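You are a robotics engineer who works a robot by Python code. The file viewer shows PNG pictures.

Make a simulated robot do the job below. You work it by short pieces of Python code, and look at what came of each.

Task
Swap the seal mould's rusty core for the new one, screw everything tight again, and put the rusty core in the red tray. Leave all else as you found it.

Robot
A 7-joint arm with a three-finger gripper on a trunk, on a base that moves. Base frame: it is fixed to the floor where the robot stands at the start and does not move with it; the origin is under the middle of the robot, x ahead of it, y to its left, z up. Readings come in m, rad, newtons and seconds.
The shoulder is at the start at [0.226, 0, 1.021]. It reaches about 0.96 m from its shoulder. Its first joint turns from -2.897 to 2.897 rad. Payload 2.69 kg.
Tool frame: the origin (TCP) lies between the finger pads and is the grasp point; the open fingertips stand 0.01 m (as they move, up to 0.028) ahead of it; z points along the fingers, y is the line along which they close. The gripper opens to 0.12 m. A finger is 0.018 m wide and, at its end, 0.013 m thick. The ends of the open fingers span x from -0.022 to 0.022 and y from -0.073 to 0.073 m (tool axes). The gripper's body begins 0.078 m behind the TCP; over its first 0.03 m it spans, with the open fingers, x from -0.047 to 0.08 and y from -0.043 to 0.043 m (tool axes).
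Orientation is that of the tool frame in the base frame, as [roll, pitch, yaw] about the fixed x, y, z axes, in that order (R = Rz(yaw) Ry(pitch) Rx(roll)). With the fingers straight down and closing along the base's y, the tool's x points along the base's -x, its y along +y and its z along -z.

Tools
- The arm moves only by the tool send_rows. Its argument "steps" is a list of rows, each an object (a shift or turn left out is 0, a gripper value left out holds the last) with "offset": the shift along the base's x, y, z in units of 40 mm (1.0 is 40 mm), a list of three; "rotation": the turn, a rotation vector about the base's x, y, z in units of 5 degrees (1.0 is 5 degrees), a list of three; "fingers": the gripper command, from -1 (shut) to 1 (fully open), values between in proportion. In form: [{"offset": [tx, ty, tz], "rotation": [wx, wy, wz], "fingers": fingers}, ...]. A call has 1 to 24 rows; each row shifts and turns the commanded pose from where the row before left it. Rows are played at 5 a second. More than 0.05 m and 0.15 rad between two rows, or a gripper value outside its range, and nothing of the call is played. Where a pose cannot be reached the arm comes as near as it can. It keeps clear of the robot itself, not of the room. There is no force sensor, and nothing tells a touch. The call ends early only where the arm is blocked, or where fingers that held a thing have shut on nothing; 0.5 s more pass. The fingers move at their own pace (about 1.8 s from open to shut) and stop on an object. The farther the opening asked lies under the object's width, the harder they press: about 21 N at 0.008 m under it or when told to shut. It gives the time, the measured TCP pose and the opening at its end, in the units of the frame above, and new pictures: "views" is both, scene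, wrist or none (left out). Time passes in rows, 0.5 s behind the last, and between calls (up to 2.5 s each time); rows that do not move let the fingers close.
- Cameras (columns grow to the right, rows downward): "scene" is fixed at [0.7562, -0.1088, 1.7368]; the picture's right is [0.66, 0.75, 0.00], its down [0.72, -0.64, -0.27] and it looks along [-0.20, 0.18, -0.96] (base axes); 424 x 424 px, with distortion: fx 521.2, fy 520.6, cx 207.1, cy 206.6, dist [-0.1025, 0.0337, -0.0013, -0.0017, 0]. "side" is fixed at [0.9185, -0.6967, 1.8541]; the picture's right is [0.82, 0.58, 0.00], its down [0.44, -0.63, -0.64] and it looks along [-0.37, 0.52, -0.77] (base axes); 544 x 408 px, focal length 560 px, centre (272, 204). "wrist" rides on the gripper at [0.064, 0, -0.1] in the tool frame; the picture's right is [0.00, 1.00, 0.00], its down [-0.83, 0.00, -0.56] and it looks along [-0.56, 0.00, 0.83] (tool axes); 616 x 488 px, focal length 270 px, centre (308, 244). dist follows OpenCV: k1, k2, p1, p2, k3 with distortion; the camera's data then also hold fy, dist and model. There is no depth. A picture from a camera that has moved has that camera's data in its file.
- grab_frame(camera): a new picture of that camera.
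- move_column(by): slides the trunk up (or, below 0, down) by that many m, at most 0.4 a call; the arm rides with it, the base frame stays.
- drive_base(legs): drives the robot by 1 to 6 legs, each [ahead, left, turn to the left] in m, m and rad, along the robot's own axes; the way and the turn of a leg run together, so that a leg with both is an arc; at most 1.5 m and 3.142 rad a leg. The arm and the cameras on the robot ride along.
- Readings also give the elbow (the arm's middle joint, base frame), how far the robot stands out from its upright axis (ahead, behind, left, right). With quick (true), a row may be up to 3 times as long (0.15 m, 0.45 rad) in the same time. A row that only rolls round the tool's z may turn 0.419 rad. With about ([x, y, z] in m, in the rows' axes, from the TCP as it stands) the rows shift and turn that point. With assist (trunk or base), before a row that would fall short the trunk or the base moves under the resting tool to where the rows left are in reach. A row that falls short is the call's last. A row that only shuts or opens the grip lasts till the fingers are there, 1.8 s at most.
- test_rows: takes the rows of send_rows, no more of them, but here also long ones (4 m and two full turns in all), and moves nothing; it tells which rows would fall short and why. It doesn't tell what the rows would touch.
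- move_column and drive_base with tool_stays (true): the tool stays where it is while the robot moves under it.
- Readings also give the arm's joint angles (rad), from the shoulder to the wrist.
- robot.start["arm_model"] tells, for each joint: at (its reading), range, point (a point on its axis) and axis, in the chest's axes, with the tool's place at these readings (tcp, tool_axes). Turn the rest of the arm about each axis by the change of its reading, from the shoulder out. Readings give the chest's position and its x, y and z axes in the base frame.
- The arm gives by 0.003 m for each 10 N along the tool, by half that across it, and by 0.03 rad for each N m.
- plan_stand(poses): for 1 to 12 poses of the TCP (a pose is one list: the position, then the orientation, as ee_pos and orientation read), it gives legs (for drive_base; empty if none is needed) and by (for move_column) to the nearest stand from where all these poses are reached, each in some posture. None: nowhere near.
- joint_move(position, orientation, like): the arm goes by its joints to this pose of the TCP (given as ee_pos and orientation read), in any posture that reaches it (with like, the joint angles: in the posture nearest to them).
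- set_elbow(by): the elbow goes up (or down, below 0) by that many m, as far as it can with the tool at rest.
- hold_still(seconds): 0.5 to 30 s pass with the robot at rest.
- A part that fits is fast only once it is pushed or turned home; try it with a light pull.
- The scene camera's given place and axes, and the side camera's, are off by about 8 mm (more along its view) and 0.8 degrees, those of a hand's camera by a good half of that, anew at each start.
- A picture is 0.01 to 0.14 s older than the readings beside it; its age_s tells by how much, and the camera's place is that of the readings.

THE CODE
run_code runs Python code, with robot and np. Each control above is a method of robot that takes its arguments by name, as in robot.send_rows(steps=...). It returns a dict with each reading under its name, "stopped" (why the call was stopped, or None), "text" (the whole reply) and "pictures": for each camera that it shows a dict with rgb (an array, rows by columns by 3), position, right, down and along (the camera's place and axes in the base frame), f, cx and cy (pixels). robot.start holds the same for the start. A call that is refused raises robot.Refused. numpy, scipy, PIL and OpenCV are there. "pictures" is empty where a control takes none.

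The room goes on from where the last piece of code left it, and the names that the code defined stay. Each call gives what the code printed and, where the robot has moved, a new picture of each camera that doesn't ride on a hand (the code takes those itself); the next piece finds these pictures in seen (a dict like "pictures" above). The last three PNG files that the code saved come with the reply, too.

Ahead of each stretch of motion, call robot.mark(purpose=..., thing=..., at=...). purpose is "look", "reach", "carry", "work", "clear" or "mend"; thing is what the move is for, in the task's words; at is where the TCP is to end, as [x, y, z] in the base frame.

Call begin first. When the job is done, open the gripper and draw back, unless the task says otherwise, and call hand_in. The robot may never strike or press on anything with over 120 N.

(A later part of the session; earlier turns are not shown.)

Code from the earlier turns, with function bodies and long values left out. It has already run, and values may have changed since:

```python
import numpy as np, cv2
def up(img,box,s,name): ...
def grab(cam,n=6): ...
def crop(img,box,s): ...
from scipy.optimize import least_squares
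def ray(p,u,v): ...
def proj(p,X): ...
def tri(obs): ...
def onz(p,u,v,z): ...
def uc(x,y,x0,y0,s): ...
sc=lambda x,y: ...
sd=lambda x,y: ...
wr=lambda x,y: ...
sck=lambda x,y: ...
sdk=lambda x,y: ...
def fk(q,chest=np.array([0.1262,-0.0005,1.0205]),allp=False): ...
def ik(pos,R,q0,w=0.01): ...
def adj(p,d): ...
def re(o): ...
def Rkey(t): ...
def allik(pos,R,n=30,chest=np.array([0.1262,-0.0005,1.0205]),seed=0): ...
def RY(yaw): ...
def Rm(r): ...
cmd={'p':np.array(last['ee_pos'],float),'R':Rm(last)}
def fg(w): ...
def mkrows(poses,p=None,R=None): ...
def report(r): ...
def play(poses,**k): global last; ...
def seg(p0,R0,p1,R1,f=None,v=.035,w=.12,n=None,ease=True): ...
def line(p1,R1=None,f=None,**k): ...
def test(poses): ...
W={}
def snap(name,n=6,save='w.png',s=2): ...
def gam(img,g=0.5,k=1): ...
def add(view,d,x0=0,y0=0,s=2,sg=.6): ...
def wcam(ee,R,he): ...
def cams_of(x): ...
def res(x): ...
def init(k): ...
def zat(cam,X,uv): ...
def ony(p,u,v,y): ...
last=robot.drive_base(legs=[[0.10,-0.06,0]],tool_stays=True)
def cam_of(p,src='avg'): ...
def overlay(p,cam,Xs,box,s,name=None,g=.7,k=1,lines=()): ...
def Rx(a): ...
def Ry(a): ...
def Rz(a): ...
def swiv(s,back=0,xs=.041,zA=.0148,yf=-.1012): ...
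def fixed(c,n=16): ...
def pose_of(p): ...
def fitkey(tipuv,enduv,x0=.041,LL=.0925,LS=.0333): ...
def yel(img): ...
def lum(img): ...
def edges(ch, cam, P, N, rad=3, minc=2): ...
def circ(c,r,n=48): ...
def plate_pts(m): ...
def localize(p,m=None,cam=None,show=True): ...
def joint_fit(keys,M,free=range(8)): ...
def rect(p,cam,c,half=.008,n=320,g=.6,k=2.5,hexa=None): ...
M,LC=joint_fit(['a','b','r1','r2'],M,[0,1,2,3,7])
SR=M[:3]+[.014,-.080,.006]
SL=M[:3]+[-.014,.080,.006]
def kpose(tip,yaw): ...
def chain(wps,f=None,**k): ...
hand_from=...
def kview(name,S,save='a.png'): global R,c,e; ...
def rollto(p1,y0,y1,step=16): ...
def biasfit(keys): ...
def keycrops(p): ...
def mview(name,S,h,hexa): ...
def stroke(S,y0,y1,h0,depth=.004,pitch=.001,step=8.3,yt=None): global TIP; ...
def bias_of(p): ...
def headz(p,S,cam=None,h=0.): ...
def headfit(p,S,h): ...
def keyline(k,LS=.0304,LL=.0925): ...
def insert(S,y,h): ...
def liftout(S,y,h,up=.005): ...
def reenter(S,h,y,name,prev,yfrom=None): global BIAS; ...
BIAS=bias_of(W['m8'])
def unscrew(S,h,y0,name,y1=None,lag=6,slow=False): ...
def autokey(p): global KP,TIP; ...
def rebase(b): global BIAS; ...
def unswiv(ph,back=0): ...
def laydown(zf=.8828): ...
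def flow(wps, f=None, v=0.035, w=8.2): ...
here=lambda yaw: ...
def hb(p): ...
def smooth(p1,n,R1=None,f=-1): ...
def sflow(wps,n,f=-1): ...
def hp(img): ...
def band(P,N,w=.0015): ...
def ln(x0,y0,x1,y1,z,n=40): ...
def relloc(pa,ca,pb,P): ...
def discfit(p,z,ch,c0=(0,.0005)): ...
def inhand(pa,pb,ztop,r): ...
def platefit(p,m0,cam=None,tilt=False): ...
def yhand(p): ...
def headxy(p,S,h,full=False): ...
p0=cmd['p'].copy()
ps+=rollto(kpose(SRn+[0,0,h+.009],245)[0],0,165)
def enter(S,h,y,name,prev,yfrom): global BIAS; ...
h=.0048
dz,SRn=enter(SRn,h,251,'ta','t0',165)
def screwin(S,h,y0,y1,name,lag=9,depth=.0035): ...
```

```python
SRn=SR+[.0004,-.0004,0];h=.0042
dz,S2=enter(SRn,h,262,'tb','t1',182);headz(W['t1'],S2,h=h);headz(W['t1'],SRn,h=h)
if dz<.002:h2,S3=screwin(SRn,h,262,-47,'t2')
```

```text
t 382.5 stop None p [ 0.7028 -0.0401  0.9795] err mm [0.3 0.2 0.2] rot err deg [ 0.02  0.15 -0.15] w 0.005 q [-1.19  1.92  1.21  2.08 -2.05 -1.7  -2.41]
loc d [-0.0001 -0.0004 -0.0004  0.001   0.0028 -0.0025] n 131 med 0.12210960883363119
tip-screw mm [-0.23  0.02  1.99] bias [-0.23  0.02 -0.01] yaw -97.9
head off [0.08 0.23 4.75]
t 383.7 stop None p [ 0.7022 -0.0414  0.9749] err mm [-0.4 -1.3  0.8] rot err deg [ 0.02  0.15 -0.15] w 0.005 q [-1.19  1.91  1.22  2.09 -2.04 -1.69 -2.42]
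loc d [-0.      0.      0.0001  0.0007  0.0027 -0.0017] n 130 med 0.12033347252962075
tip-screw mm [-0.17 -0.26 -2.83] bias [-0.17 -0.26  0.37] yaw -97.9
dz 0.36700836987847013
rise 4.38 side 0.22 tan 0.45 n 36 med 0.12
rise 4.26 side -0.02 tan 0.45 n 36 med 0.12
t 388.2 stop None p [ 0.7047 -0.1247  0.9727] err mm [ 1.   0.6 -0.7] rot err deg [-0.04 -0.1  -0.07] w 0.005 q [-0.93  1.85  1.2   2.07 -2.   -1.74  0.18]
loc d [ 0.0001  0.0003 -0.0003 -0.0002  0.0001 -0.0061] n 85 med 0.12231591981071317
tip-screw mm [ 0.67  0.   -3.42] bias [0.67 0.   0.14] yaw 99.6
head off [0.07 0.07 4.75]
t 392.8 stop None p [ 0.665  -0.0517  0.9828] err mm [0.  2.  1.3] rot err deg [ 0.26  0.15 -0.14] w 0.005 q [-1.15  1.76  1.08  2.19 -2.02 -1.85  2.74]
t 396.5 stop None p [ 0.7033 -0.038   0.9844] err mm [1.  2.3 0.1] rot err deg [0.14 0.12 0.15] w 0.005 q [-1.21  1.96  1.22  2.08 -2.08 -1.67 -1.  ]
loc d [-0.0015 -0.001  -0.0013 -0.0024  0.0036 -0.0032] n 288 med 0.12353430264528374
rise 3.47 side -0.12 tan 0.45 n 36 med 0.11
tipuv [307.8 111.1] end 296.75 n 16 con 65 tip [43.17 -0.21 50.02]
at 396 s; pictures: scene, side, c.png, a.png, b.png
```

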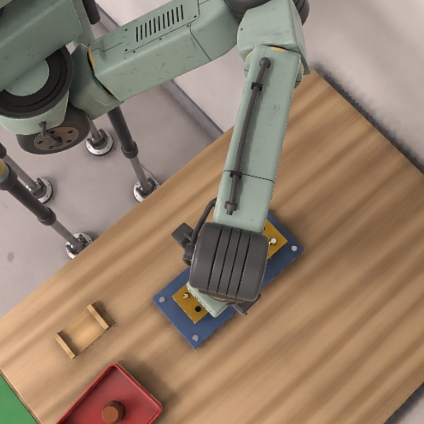

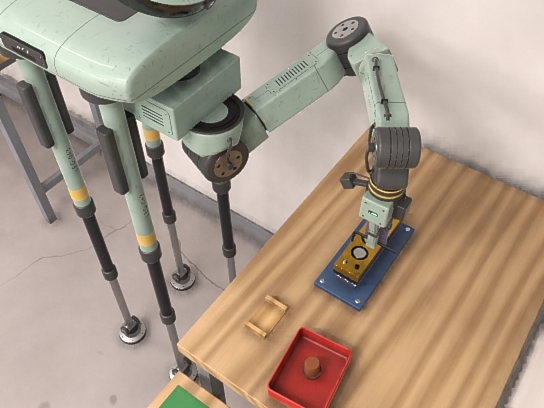

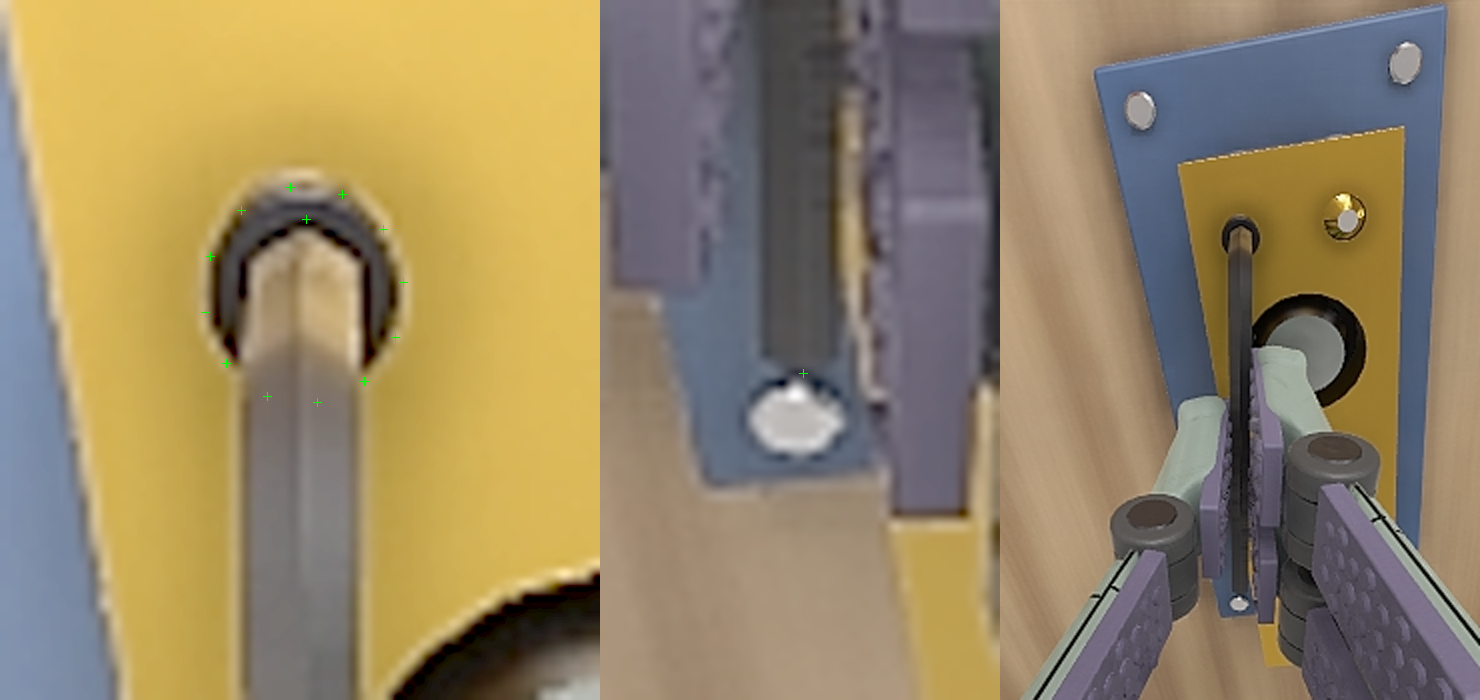

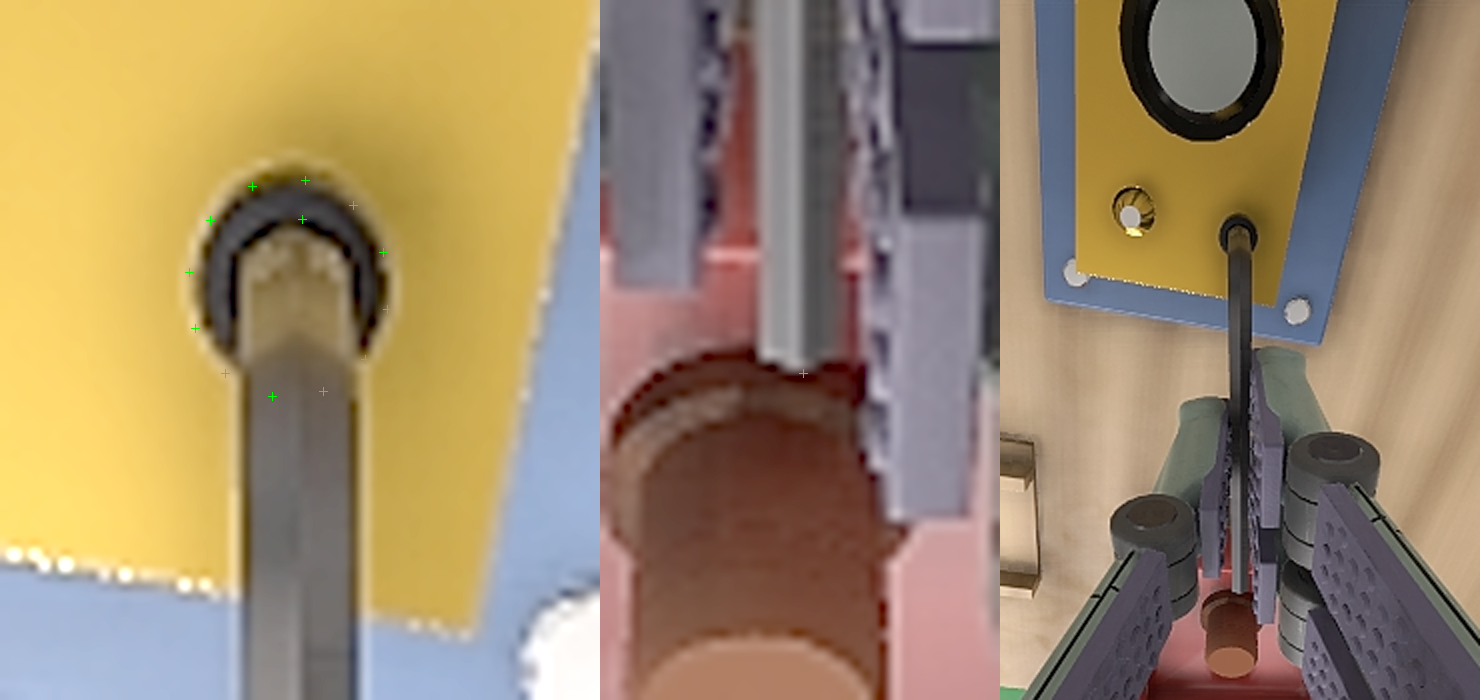

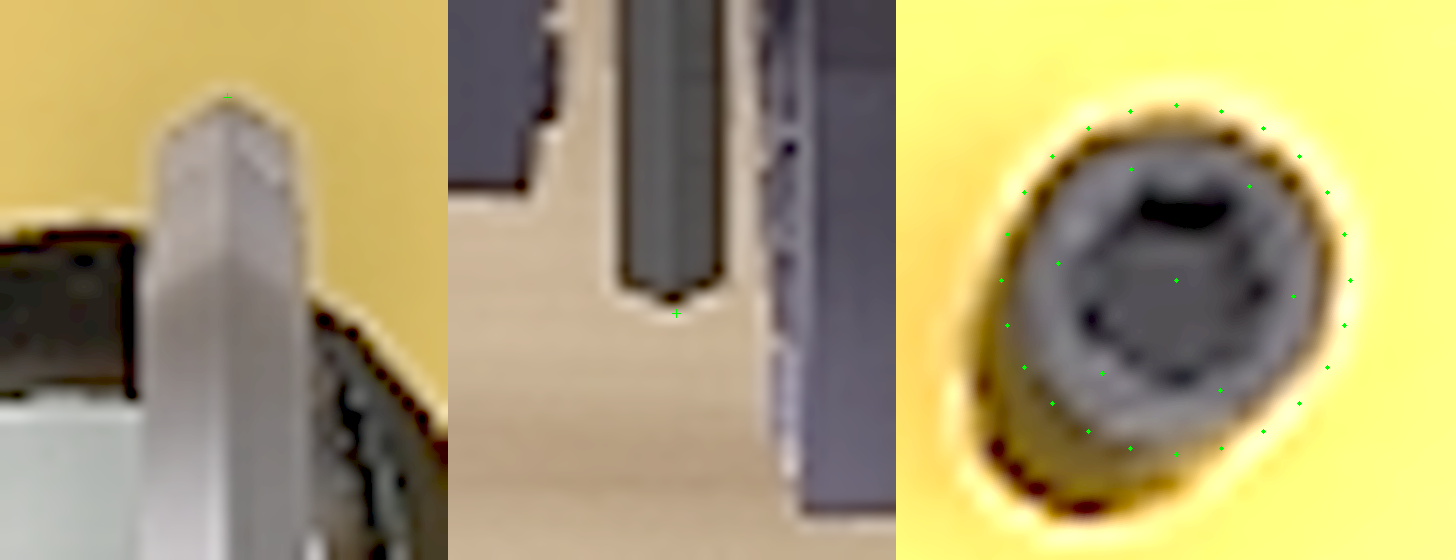

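```python
SRn=SR+[.00045,-.0003,0];h=.0034;prev='t2';yfrom=182
for i in(3,4,5):
    dz,S2=enter(SRn,h,264,'tq%d'%i,prev,yfrom)
    if dz>.0021:break
    h2,S3=screwin(SRn,h,264,-47,'t%d'%i,lag=11);prev='t%d'%i;yfrom=184;h-=.000833
    if abs(h2-h)>.0005:break
print(i,h)
```

```text
t 398.4 stop None p [ 0.7015 -0.0399  0.9778] err mm [ 0.6 -0.  -0.8] rot err deg [ 0.1   0.37 -0.26] w 0.005 q [-1.21  1.97  1.24  2.09 -2.08 -1.64 -2.42]
loc d [-0.0002 -0.0002 -0.0007  0.0006  0.0021 -0.0034] n 125 med 0.11753317019725334
tip-screw mm [ 0.48 -0.23  1.82] bias [ 0.48 -0.23 -0.18] yaw -95.9
head off [0.1  0.24 4.74]
t 399.5 stop None p [ 0.7003 -0.0405  0.9739] err mm [-0.7 -0.9  0.5] rot err deg [-0.09  0.22 -0.26] w 0.005 q [-1.22  1.96  1.25  2.09 -2.08 -1.64 -2.42]
loc d [-0.0004  0.0007 -0.0005  0.0009  0.0018 -0.0024] n 130 med 0.12512147653873126
tip-screw mm [-0.37 -0.29 -2.62] bias [-0.37 -0.29  0.58] yaw -96.0
dz 0.5798499254066197
t 404.1 stop None p [ 0.7051 -0.1242  0.9738] err mm [0.6 1.  1.2] rot err deg [ 0.06 -0.02  0.07] w 0.005 q [-0.93  1.84  1.2   2.08 -1.99 -1.76  0.15]
loc d [ 0.0004  0.0004  0.0006 -0.0005  0.0019 -0.0064] n 85 med 0.12045108036466841
tip-screw mm [ 0.12 -0.1  -3.18] bias [ 0.12 -0.1   0.37] yaw 100.8
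head off [0.08 0.04 4.8 ]
t 408.5 stop None p [ 0.6655 -0.053   0.9818] err mm [0.6 0.5 1. ] rot err deg [-0.19  0.18 -0.03] w 0.005 q [-1.17  1.8   1.09  2.19 -2.05 -1.8   2.76]
t 412.2 stop None p [ 0.701  -0.039   0.9848] err mm [0.1 0.9 0.6] rot err deg [0.2  0.07 0.16] w 0.005 q [-1.21  1.95  1.22  2.08 -2.08 -1.67 -1.04]
loc d [-0.0011 -0.0006 -0.0011 -0.0051  0.0035 -0.0029] n 287 med 0.12469109830727987
rise 2.69 side 0.03 tan 0.45 n 36 med 0.01
tipuv [307.9 110.7] end 295.95 n 16 con 69 tip [43.36 -0.12 49.79]
t 414.0 stop None p [ 0.7006 -0.0384  0.9779] err mm [-0.4  1.3  0.4] rot err deg [-0.1   0.16  0.09] w 0.005 q [-1.22  1.96  1.24  2.09 -2.08 -1.65 -2.43]
loc d [-0.0002 -0.0006 -0.0009  0.0013  0.0014 -0.0051] n 128 med 0.12246379476309968
tip-screw mm [ 0.25 -0.21  1.88] bias [ 0.25 -0.21 -0.12] yaw -95.6
head off [0.06 0.12 4.76]
t 415.1 stop None p [ 0.7011 -0.0383  0.9725] err mm [0.  1.3 0.2] rot err deg [-0.21  0.17  0.09] w 0.005 q [-1.22  1.95  1.24  2.1  -2.07 -1.64 -2.43]
loc d [-0.0006 -0.0004 -0.0008  0.0018  0.0008 -0.0051] n 131 med 0.12296623651601735
tip-screw mm [-0.2  -0.13 -2.56] bias [-0.2  -0.13  0.64] yaw -95.7
dz 0.6399979309027609
t 419.4 stop None p [ 0.7047 -0.1253  0.9723] err mm [0.2 0.1 0.7] rot err deg [ 0.33 -0.21  0.01] w 0.005 q [-0.92  1.83  1.19  2.08 -1.98 -1.77  0.15]
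loc d [ 0.0004  0.     -0.0003  0.      0.002  -0.0038] n 85 med 0.12003860210428713
tip-screw mm [ 0.02  0.03 -2.89] bias [0.02 0.03 0.67] yaw 100.6
head off [0.05 0.02 4.79]
t 424.0 stop None p [ 0.6643 -0.0549  0.9796] err mm [-0.4 -1.5 -0.1] rot err deg [0.14 0.1  0.43] w 0.005 q [-1.17  1.79  1.09  2.2  -2.04 -1.81  2.74]
t 427.6 stop None p [ 0.6983 -0.0394  0.9851] err mm [-2.6  0.3  1.1] rot err deg [0.03 0.   0.27] w 0.005 q [-1.21  1.94  1.21  2.08 -2.07 -1.69 -1.05]
loc d [-0.0008  0.0001 -0.0007 -0.0056  0.0039 -0.0039] n 287 med 0.12199336715187302
rise 1.94 side 0.00 tan 0.45 n 36 med 0.11
tipuv [308.5 110.5] end 295.85 n 16 con 67 tip [43.44  0.18 49.79]
t 429.5 stop None p [ 0.7026 -0.0386  0.9765] err mm [ 1.3  1.  -0.2] rot err deg [-0.02  0.32  0.09] w 0.005 q [-1.21  1.95  1.23  2.09 -2.07 -1.66 -2.44]
loc d [-0.0003  0.0004 -0.0014  0.0001  0.0029 -0.0041] n 127 med 0.12219752471167439
tip-screw mm [0.71 0.41 2.  ] bias [0.71 0.41 0.  ] yaw -95.6
head off [0.04 0.22 4.79]
t 430.6 stop None p [ 0.7013 -0.0389  0.9719] err mm [-0.   0.5  0.4] rot err deg [-0.02  0.32 -0.03] w 0.005 q [-1.21  1.94  1.24  2.1  -2.06 -1.66 -2.44]
loc d [ 0.0001 -0.0006 -0.0005  0.0008  0.0026 -0.0041] n 130 med 0.12019095840649552
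tip-screw mm [-0.2  -0.31 -2.39] bias [-0.2  -0.31  0.81] yaw -95.7
dz 0.8105150477326697
t 435.0 stop None p [ 0.7041 -0.1259  0.9727] err mm [-0.5 -0.4  1.9] rot err deg [0.11 0.05 0.3 ] w 0.005 q [-0.92  1.82  1.19  2.08 -1.98 -1.77  0.14]
loc d [ 0.0004 -0.0002 -0.0001  0.0005  0.0013 -0.0089] n 84 med 0.1170266841046366
tip-screw mm [-0.43  0.16 -2.98] bias [-0.43  0.16  0.57] yaw 101.0
head off [ 0.13 -0.23  4.73]
t 439.5 stop None p [ 0.664  -0.0535  0.9801] err mm [-0.7 -0.2  1.2] rot err deg [-0.2   0.26  0.31] w 0.005 q [-1.17  1.78  1.09  2.2  -2.04 -1.81  2.74]
t 443.1 stop None p [ 0.6993 -0.0397  0.9858] err mm [-1.6 -0.1  1.8] rot err deg [0.31 0.2  0.56] w 0.005 q [-1.2   1.94  1.21  2.08 -2.07 -1.69 -1.06]
loc d [-0.0007 -0.0007  0.     -0.0056  0.0046 -0.0045] n 287 med 0.1252432224739155
rise 1.04 side 0.04 tan 0.45 n 36 med 0.12
tipuv [307.4 110.2] end 295.85 n 16 con 68 tip [43.58 -0.38 49.86]
5 0.0009009999999999999
at 443 s; pictures: scene, side, c.png, a.png, b.png
```

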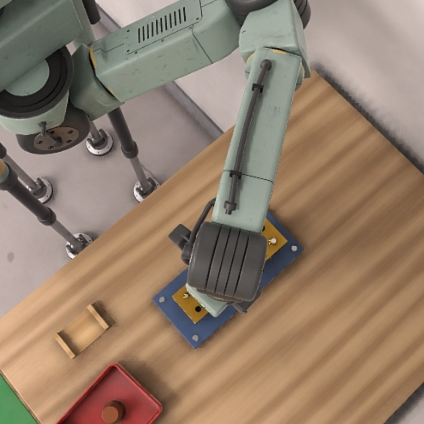

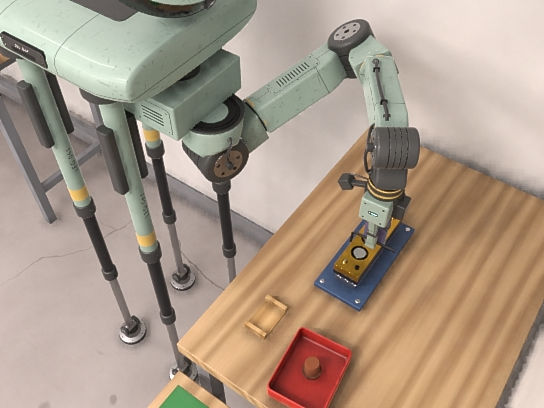

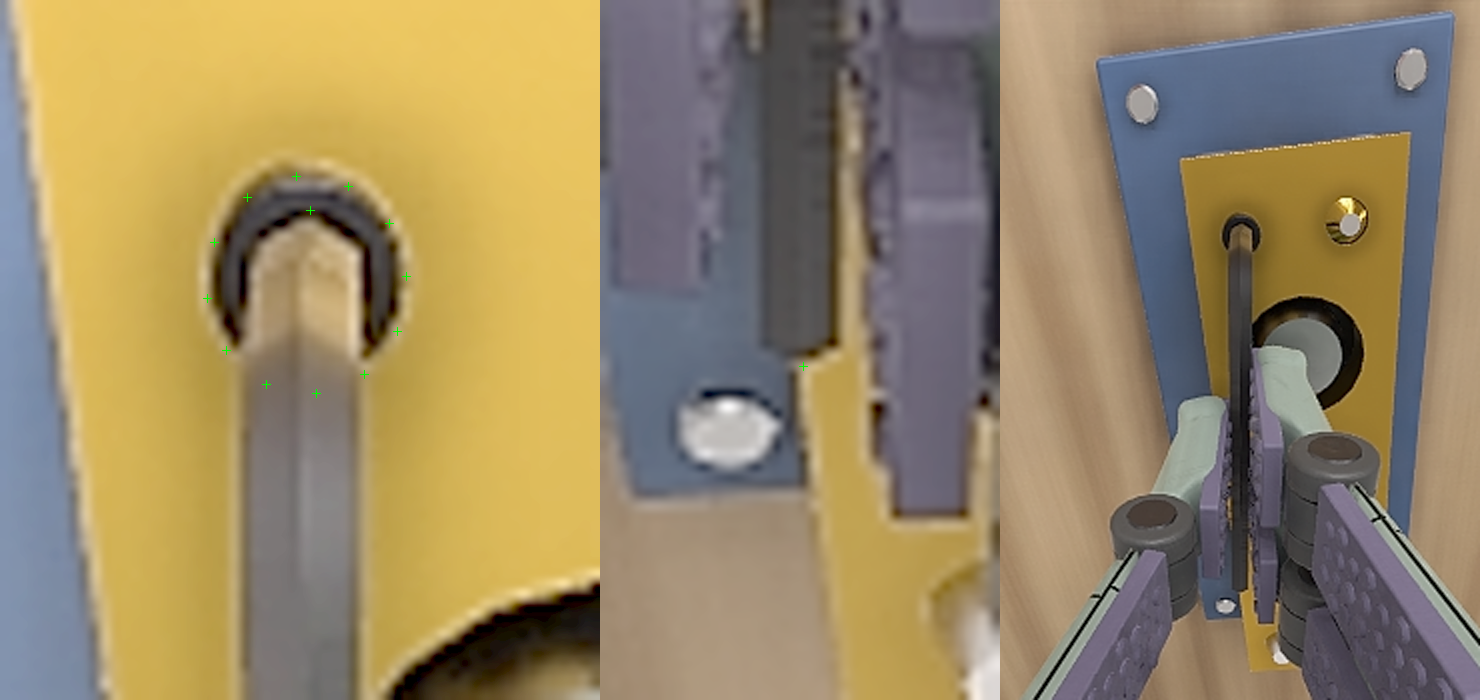

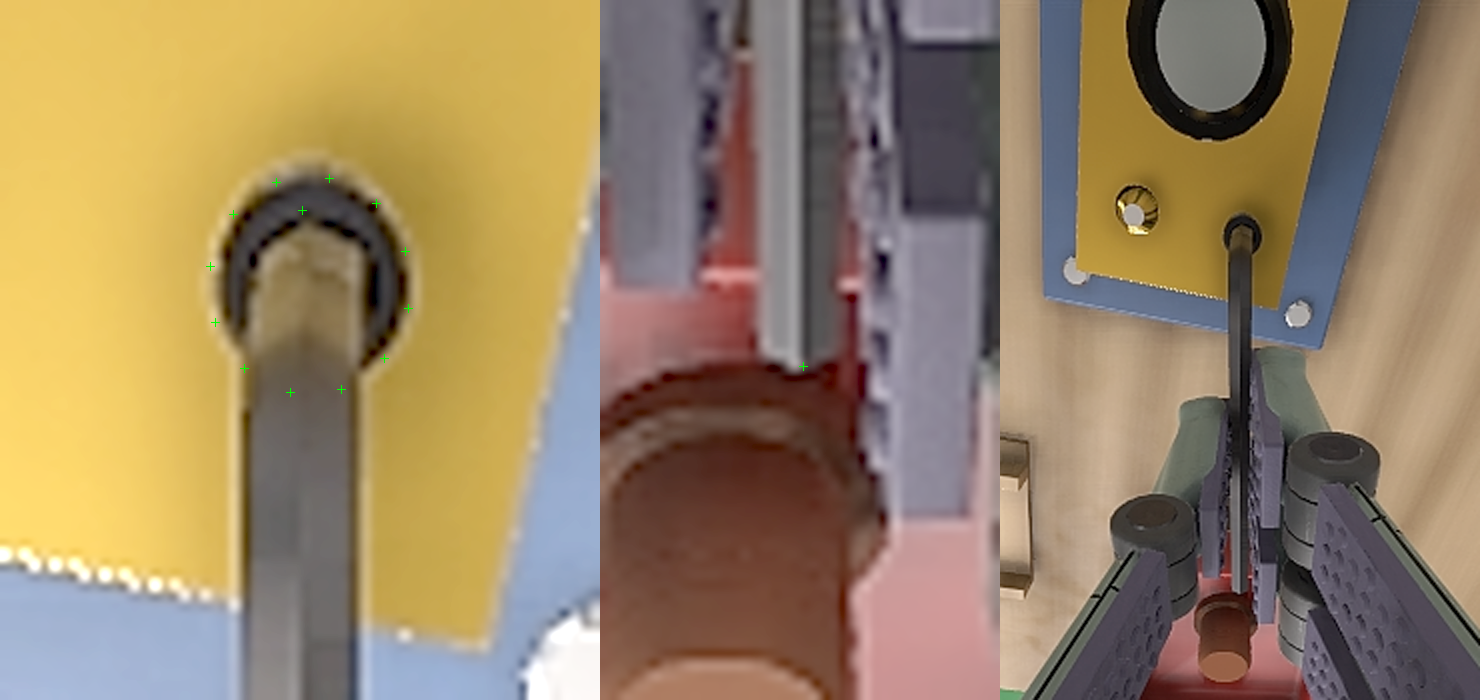

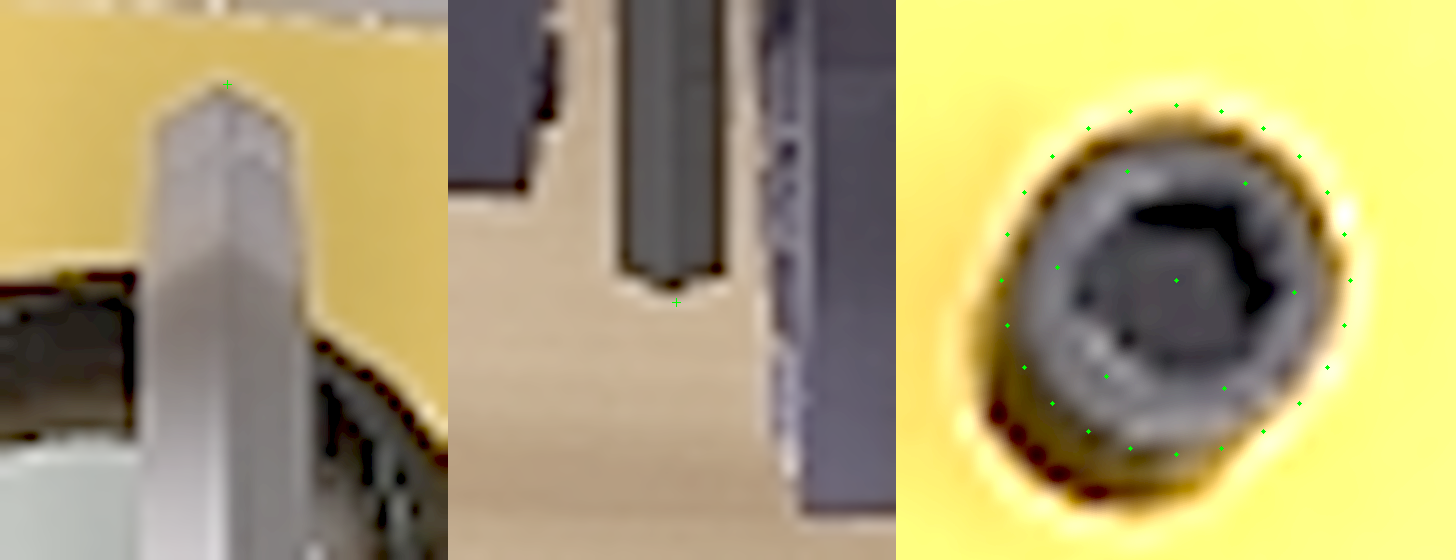

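```python
dz,S2=enter(SRn,h,264,'tq6','t5',184)
if dz<.0021:
    ps=stroke(SRn,264,80,h,depth=.0035,yt=-.0002,step=8.4)+liftout(SRn,84,h-.0005,up=.007)[1:]
    ps=ps[:-2]+[kpose(SRn+[0,0,h-.0005-.002],83),kpose(SRn+[0,0,.006],84)]
    play(ps)
    robot.mark(purpose='carry',thing='hex key',at=[float(v) for v in kpose(SL,270)[0]])
    gl=kpose(SL+[0,0,.014],265)[0]
    ps=flow([here(84),list(cmd['p']+[0,.004,.009])+[87],[.68,.0,gl[2]+.003,135],list(gl)+[190]],f=-1,v=.03)
    play(ps);print(last['elbow'])
    mview('v0',SL,.005,20);autokey(W['v0'])
```

```text
t 444.9 stop None p [ 0.6985 -0.0385  0.9764] err mm [-2.3  0.9  0.5] rot err deg [0.07 0.14 0.26] w 0.005 q [-1.21  1.94  1.23  2.1  -2.06 -1.67 -2.45]
loc d [-0.0006 -0.0009 -0.0003 -0.0002 -0.0002 -0.0078] n 133 med 0.1269007209701449
tip-screw mm [-1.05  0.53  1.77] bias [-1.05  0.53 -0.23] yaw -95.4
head off [0.05 0.2  4.75]
t 446.0 stop None p [ 0.7001 -0.0402  0.9707] err mm [-0.7 -1.  -0. ] rot err deg [-0.1   0.16  0.09] w 0.005 q [-1.21  1.93  1.24  2.1  -2.05 -1.66 -2.44]
loc d [-0.0005  0.0009 -0.     -0.0002  0.0007 -0.0069] n 133 med 0.1247032516674653
tip-screw mm [ 0.43 -0.29 -2.92] bias [ 0.43 -0.29  0.28] yaw -95.5
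dz 0.27518334532512095
t 451.2 stop None p [ 0.6917 -0.1245  0.98  ] err mm [-0.5  1.7  1. ] rot err deg [-0.17  0.05  0.45] w 0.005 q [-0.94  1.83  1.16  2.1  -2.01 -1.77  0.41]
t 454.7 stop None p [0.6721 0.1224 0.9887] err mm [0.4 1.5 1.7] rot err deg [ 0.22 -0.08  0.52] w 0.005 q [-1.6   1.96  1.23  2.03 -2.06 -1.68 -0.7 ]
[0.3492, 0.2699, 1.165]
loc d [-0.0008 -0.0017 -0.0005 -0.0052  0.0016 -0.004 ] n 265 med 0.12760183749160142
rise 4.96 side 0.46 tan 0.42 n 36 med 0.11
tipuv [306.8 109.6] end 295.05 n 16 con 58 tip [43.86 -0.68 49.68]
at 455 s; pictures: scene, side, a.png, c.png, b.png
```

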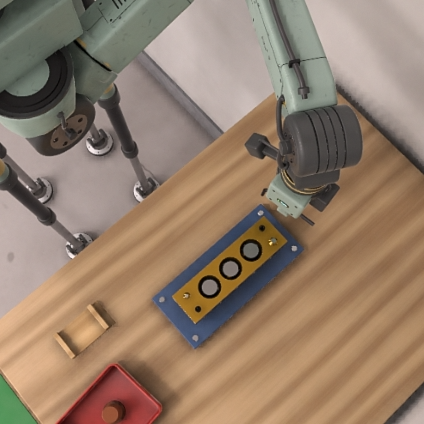

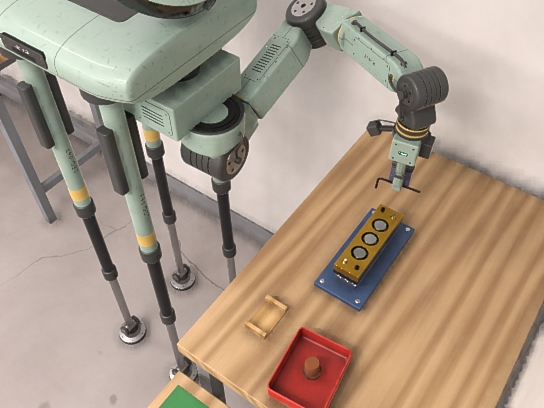

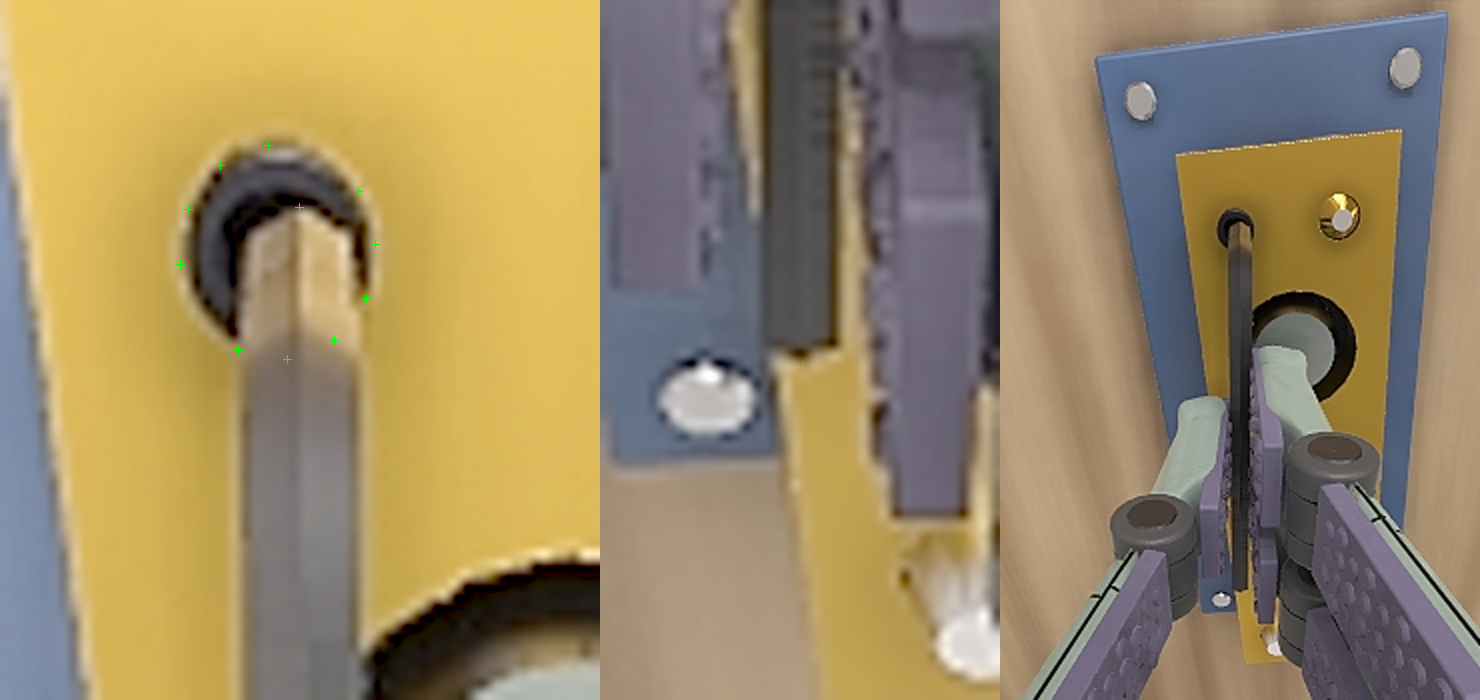

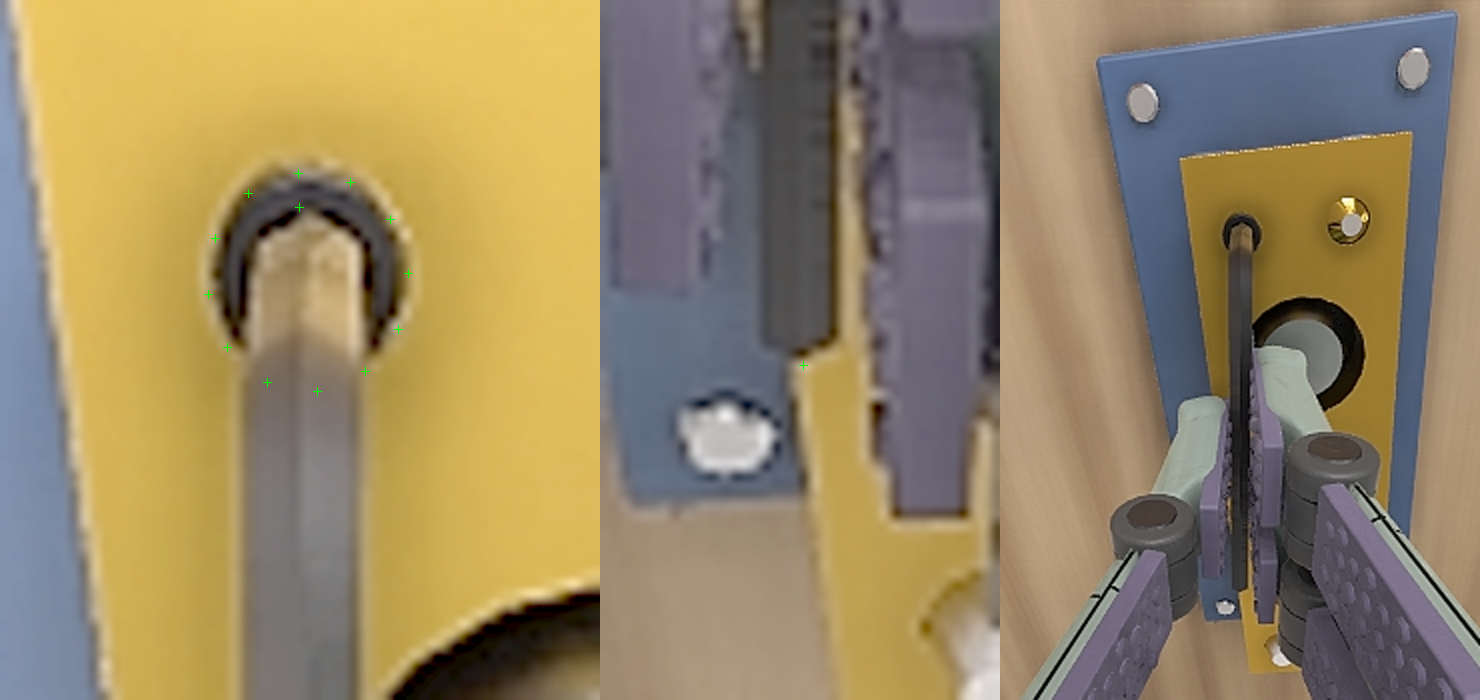

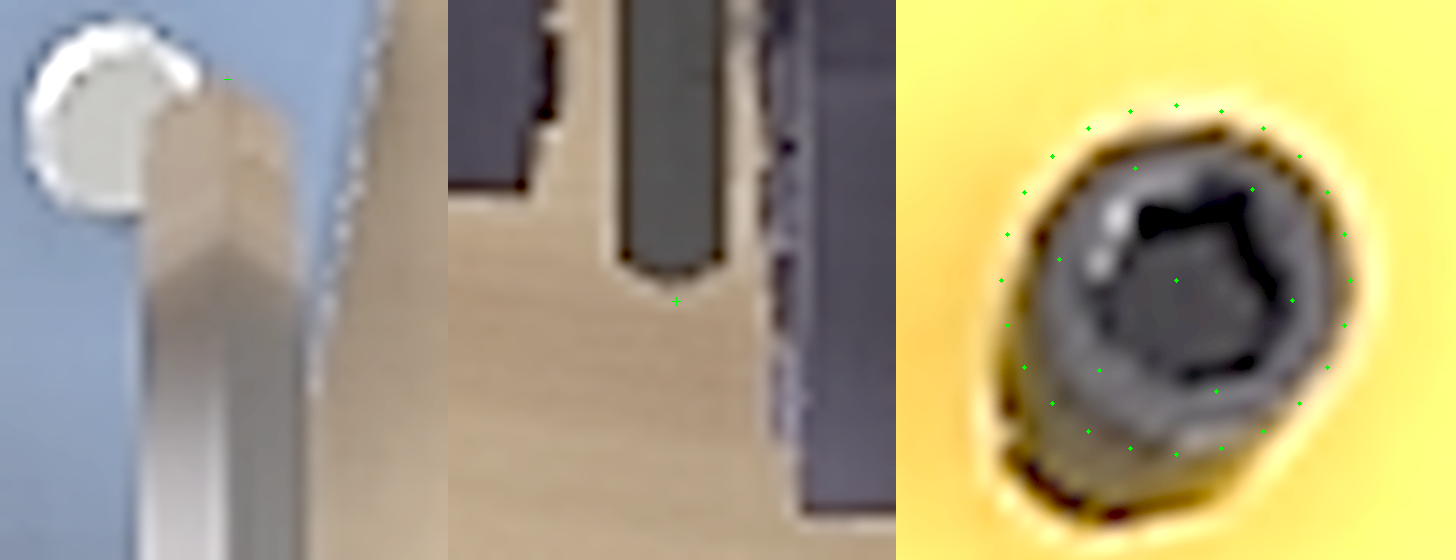

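```python
cmd['R']=Rz(.35)@cmd['R']
robot.mark(purpose='work',thing='left screw of the seal mould',at=[float(v) for v in kpose(SL,-18)[0]])
h=.0049;SLn=SL+[-.0001,-.0004,0]
dz,S2=enter(SLn,h,275,'va','v0',190);print((S2-SL)*1e3)
if dz<.0021:h2,S3=screwin(S2,h,275,-18,'v1',lag=11,depth=.0044);print((S3-SL)*1e3)
```

```text
t 456.7 stop None p [0.6636 0.1215 0.9804] err mm [0.1 0.8 0.6] rot err deg [-0.12  0.01  0.09] w 0.005 q [-1.62  1.9   1.22  2.06 -2.04 -1.71 -2.2 ]
loc d [ 0.0002  0.     -0.0008  0.0007  0.0018 -0.0026] n 87 med 0.11941788113580643
tip-screw mm [-0.01  0.33  3.05] bias [-0.01  0.33  1.05] yaw -84.7
head off [0.09 0.27 4.77]
t 457.7 stop None p [0.6634 0.1207 0.9748] err mm [-0.2 -0.3  0.2] rot err deg [-0.23  0.   -0.03] w 0.005 q [-1.62  1.89  1.23  2.07 -2.03 -1.7  -2.2 ]
loc d [ 0.0003 -0.0005  0.0001  0.0005  0.0023 -0.0035] n 87 med 0.12328707163123223
tip-screw mm [ 0.16 -0.47 -3.25] bias [ 0.16 -0.47 -0.05] yaw -84.8
dz -0.050287239166335596
[-0.0147 -0.1314  0.    ]
t 462.1 stop None p [0.6848 0.0365 0.9731] err mm [-0.1 -0.3  0.2] rot err deg [ 0.23 -0.25 -0.09] w 0.005 q [-1.38  1.84  1.18  2.11 -2.   -1.75  0.36]
loc d [-0.0027  0.     -0.0006 -0.0003  0.0129 -0.0023] n 165 med 0.123134850112609
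tip-screw mm [-0.08 -0.48 -3.81] bias [-0.08 -0.48  0.65] yaw 112.8
head off [-0.12 -0.6   4.72]
t 466.3 stop None p [0.6258 0.088  0.9824] err mm [0.3 0.2 0.4] rot err deg [-0.21 -0.01  0.02] w 0.005 q [-1.61  1.78  1.08  2.2  -2.05 -1.82  2.68]
t 470.0 stop None p [0.6505 0.117  0.9848] err mm [-0.3 -0.7  0. ] rot err deg [ 0.19  0.19 -0.08] w 0.005 q [-1.66  1.95  1.2   2.09 -2.08 -1.68 -1.11]
loc d [ 0.0001 -0.0004 -0.0009  0.0001  0.0016 -0.0035] n 236 med 0.1231811891281915
rise 3.93 side 0.37 tan 0.45 n 36 med 0.01
tipuv [307.5 109.4] end 294.85 n 16 con 93 tip [44.   -0.35 49.67]
[-0.1312 -0.7284  0.    ]
at 470 s; pictures: scene, side, c.png, a.png, b.png
```

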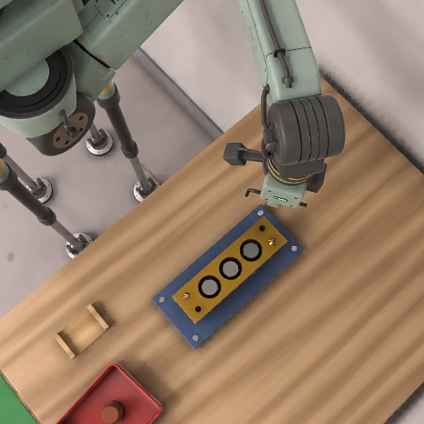

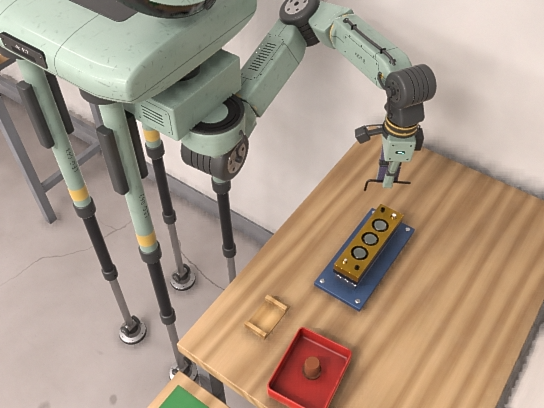

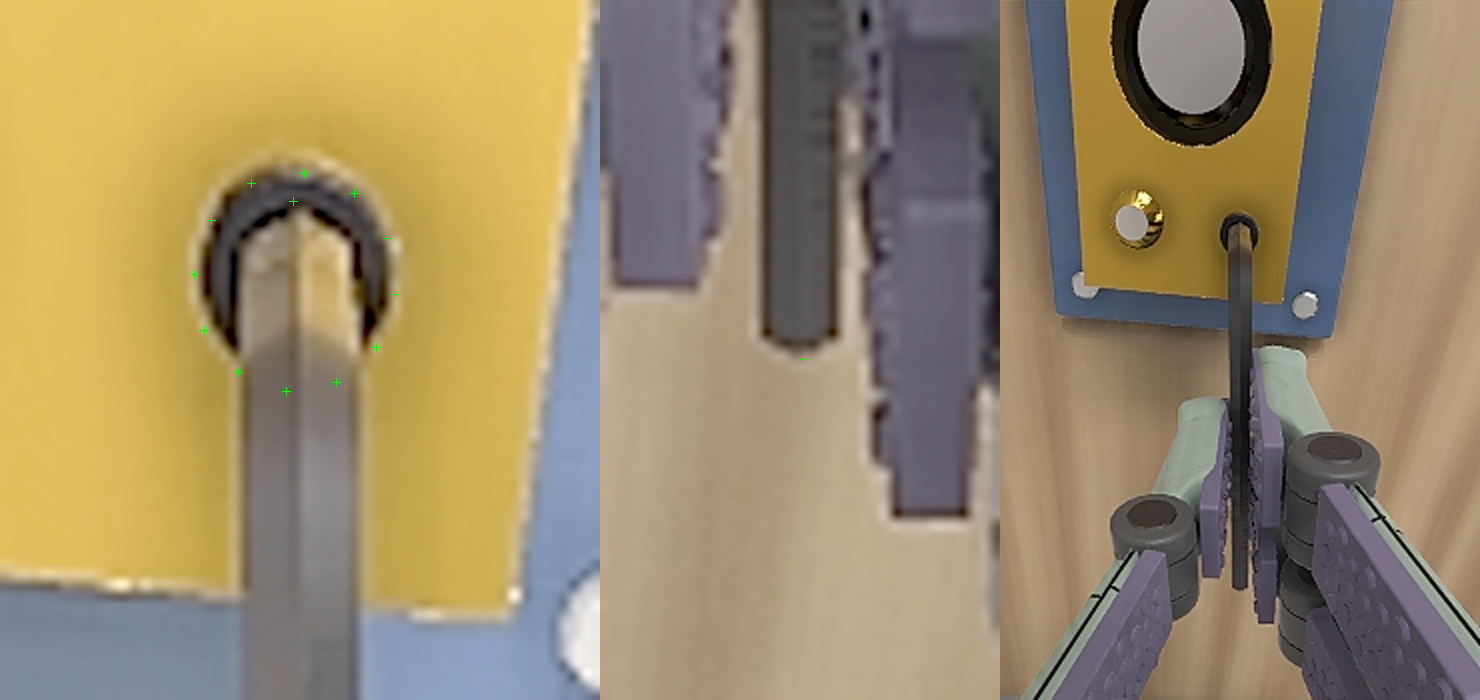

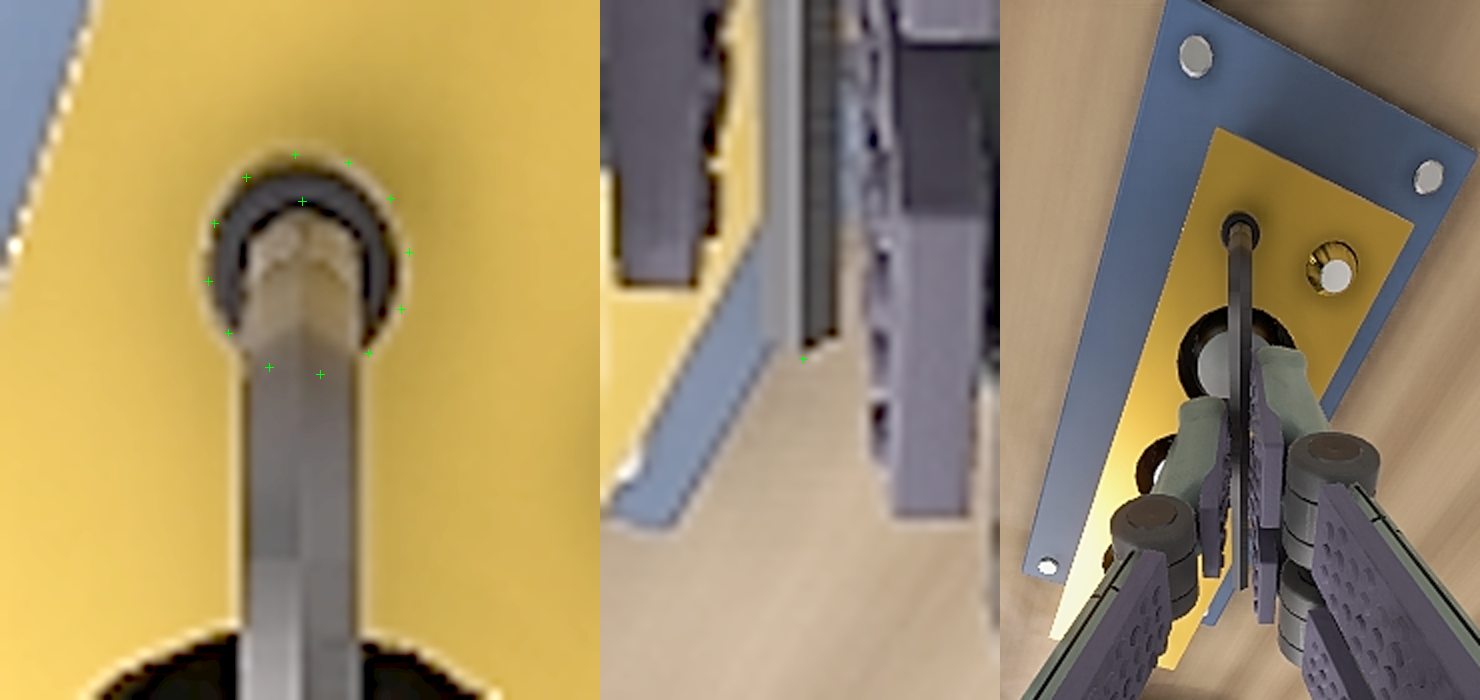

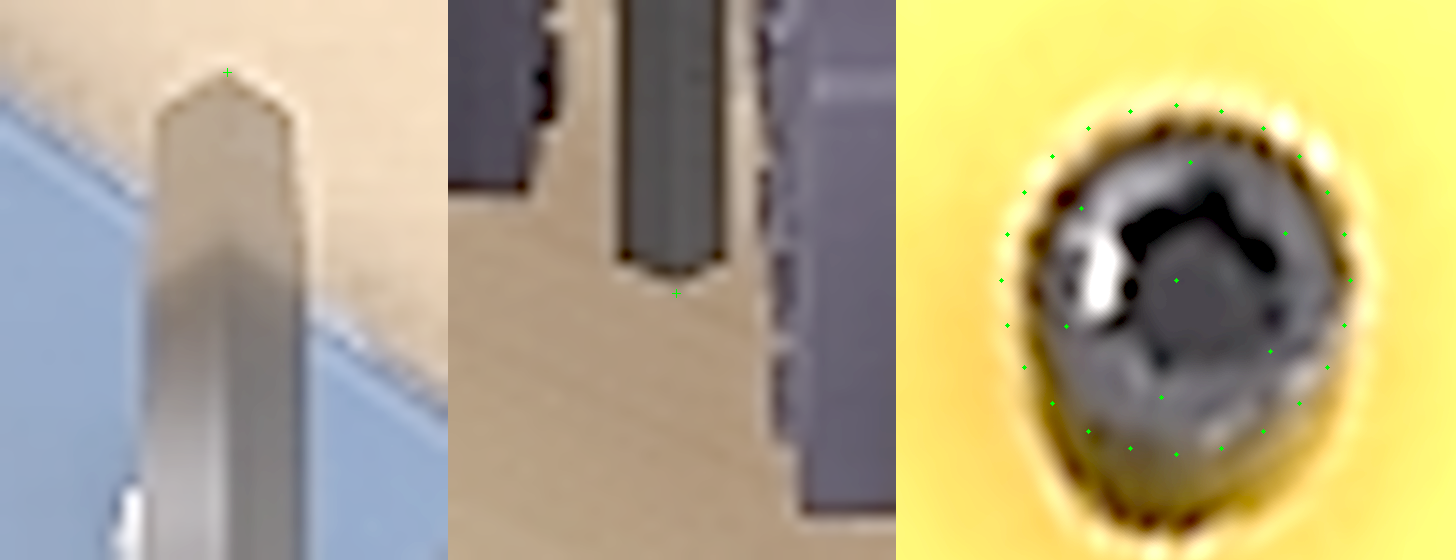

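```python
SLn=SL+[-.0001,-.0005,0];h=.0041;prev='v1';yfrom=213;headz(W['v1'],SLn,h=h)
for i in(2,3,4,5):
    dz,S2=enter(SLn,h,292,'vq%d'%i,prev,yfrom)
    if dz>.0021:break
    h2,S3=screwin(SLn,h,292,-18,'v%d'%i,lag=10);prev='v%d'%i;yfrom=212;h-=.000833
    if abs(h2-h)>.0005:break
print(i,h)
```

```text
rise 4.07 side 0.00 tan 0.45 n 36 med 0.00
t 471.8 stop None p [0.652  0.1181 0.9792] err mm [0.8 0.4 0.3] rot err deg [-0.28  0.23 -0.01] w 0.005 q [-1.66  1.95  1.22  2.1  -2.08 -1.66 -2.48]
loc d [-0.0002 -0.0002 -0.0001  0.0004  0.0015 -0.0017] n 86 med 0.1083923191724217
tip-screw mm [ 0.28 -0.21  2.34] bias [ 0.28 -0.21  0.34] yaw -67.9
head off [0.09 0.01 4.78]
t 473.0 stop None p [0.6509 0.1186 0.9736] err mm [-0.4  0.9 -0.1] rot err deg [-0.39  0.19 -0.13] w 0.005 q [-1.66  1.94  1.23  2.11 -2.07 -1.65 -2.48]
loc d [ 0.0002 -0.0001 -0.0011  0.0006  0.002  -0.0016] n 84 med 0.10489549749300996
tip-screw mm [ 0.05 -0.05 -2.53] bias [ 0.05 -0.05  0.67] yaw -67.9
dz 0.6708427273260584
t 477.4 stop None p [0.6963 0.0439 0.973 ] err mm [0.5 1.  0. ] rot err deg [ 0.18 -0.04  0.25] w 0.005 q [-1.36  1.81  1.18  2.07 -1.97 -1.78  0.08]
loc d [-0.0012  0.0005 -0.0008 -0.0002  0.0069 -0.005 ] n 216 med 0.1722700488501018
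tip-screw mm [ 0.29  0.22 -3.21] bias [0.29 0.22 0.34] yaw 129.5
head off [-0.02  0.02  4.73]
t 482.0 stop None p [0.6252 0.0882 0.982 ] err mm [-0.1  0.8  0.9] rot err deg [ 0.1   0.03 -0.09] w 0.005 q [-1.61  1.78  1.08  2.21 -2.04 -1.82  2.68]
t 485.6 stop None p [0.6523 0.119  0.9854] err mm [0.9 1.3 1.5] rot err deg [0.17 0.11 0.06] w 0.005 q [-1.65  1.93  1.2   2.09 -2.07 -1.7  -1.1 ]
loc d [ 0.0001 -0.0008 -0.0006  0.0005 -0.0011 -0.0005] n 233 med 0.12425310471031795
rise 3.36 side -0.05 tan 0.45 n 36 med 0.11
tipuv [308.2 109.3] end 294.85 n 16 con 86 tip [44.01  0.02 49.68]
t 487.3 stop None p [0.6508 0.12   0.9791] err mm [-0.8  2.2  1. ] rot err deg [-0.25  0.31  0.05] w 0.005 q [-1.66  1.94  1.22  2.1  -2.07 -1.67 -2.49]
loc d [ 0.     -0.0012 -0.0006  0.0014  0.0019 -0.004 ] n 84 med 0.1040619924526272
tip-screw mm [-0.66  0.18  2.01] bias [-0.66  0.18  0.01] yaw -67.7
head off [0.03 0.38 4.79]
t 488.3 stop None p [0.6521 0.1181 0.9745] err mm [ 0.5 -0.1  1.6] rot err deg [-0.23 -0.05  0.05] w 0.005 q [-1.66  1.93  1.22  2.11 -2.06 -1.66 -2.49]
loc d [ 0.0002  0.0002 -0.0012  0.0004  0.0021 -0.0019] n 84 med 0.12091930954787822
tip-screw mm [ 0.12 -0.61 -0.94] bias [ 0.12 -0.61  2.26] yaw -67.8
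dz 2.2559549377248187
3 0.0032670000000000004
at 488 s; pictures: scene, side, b.png, a.png, c.png
```

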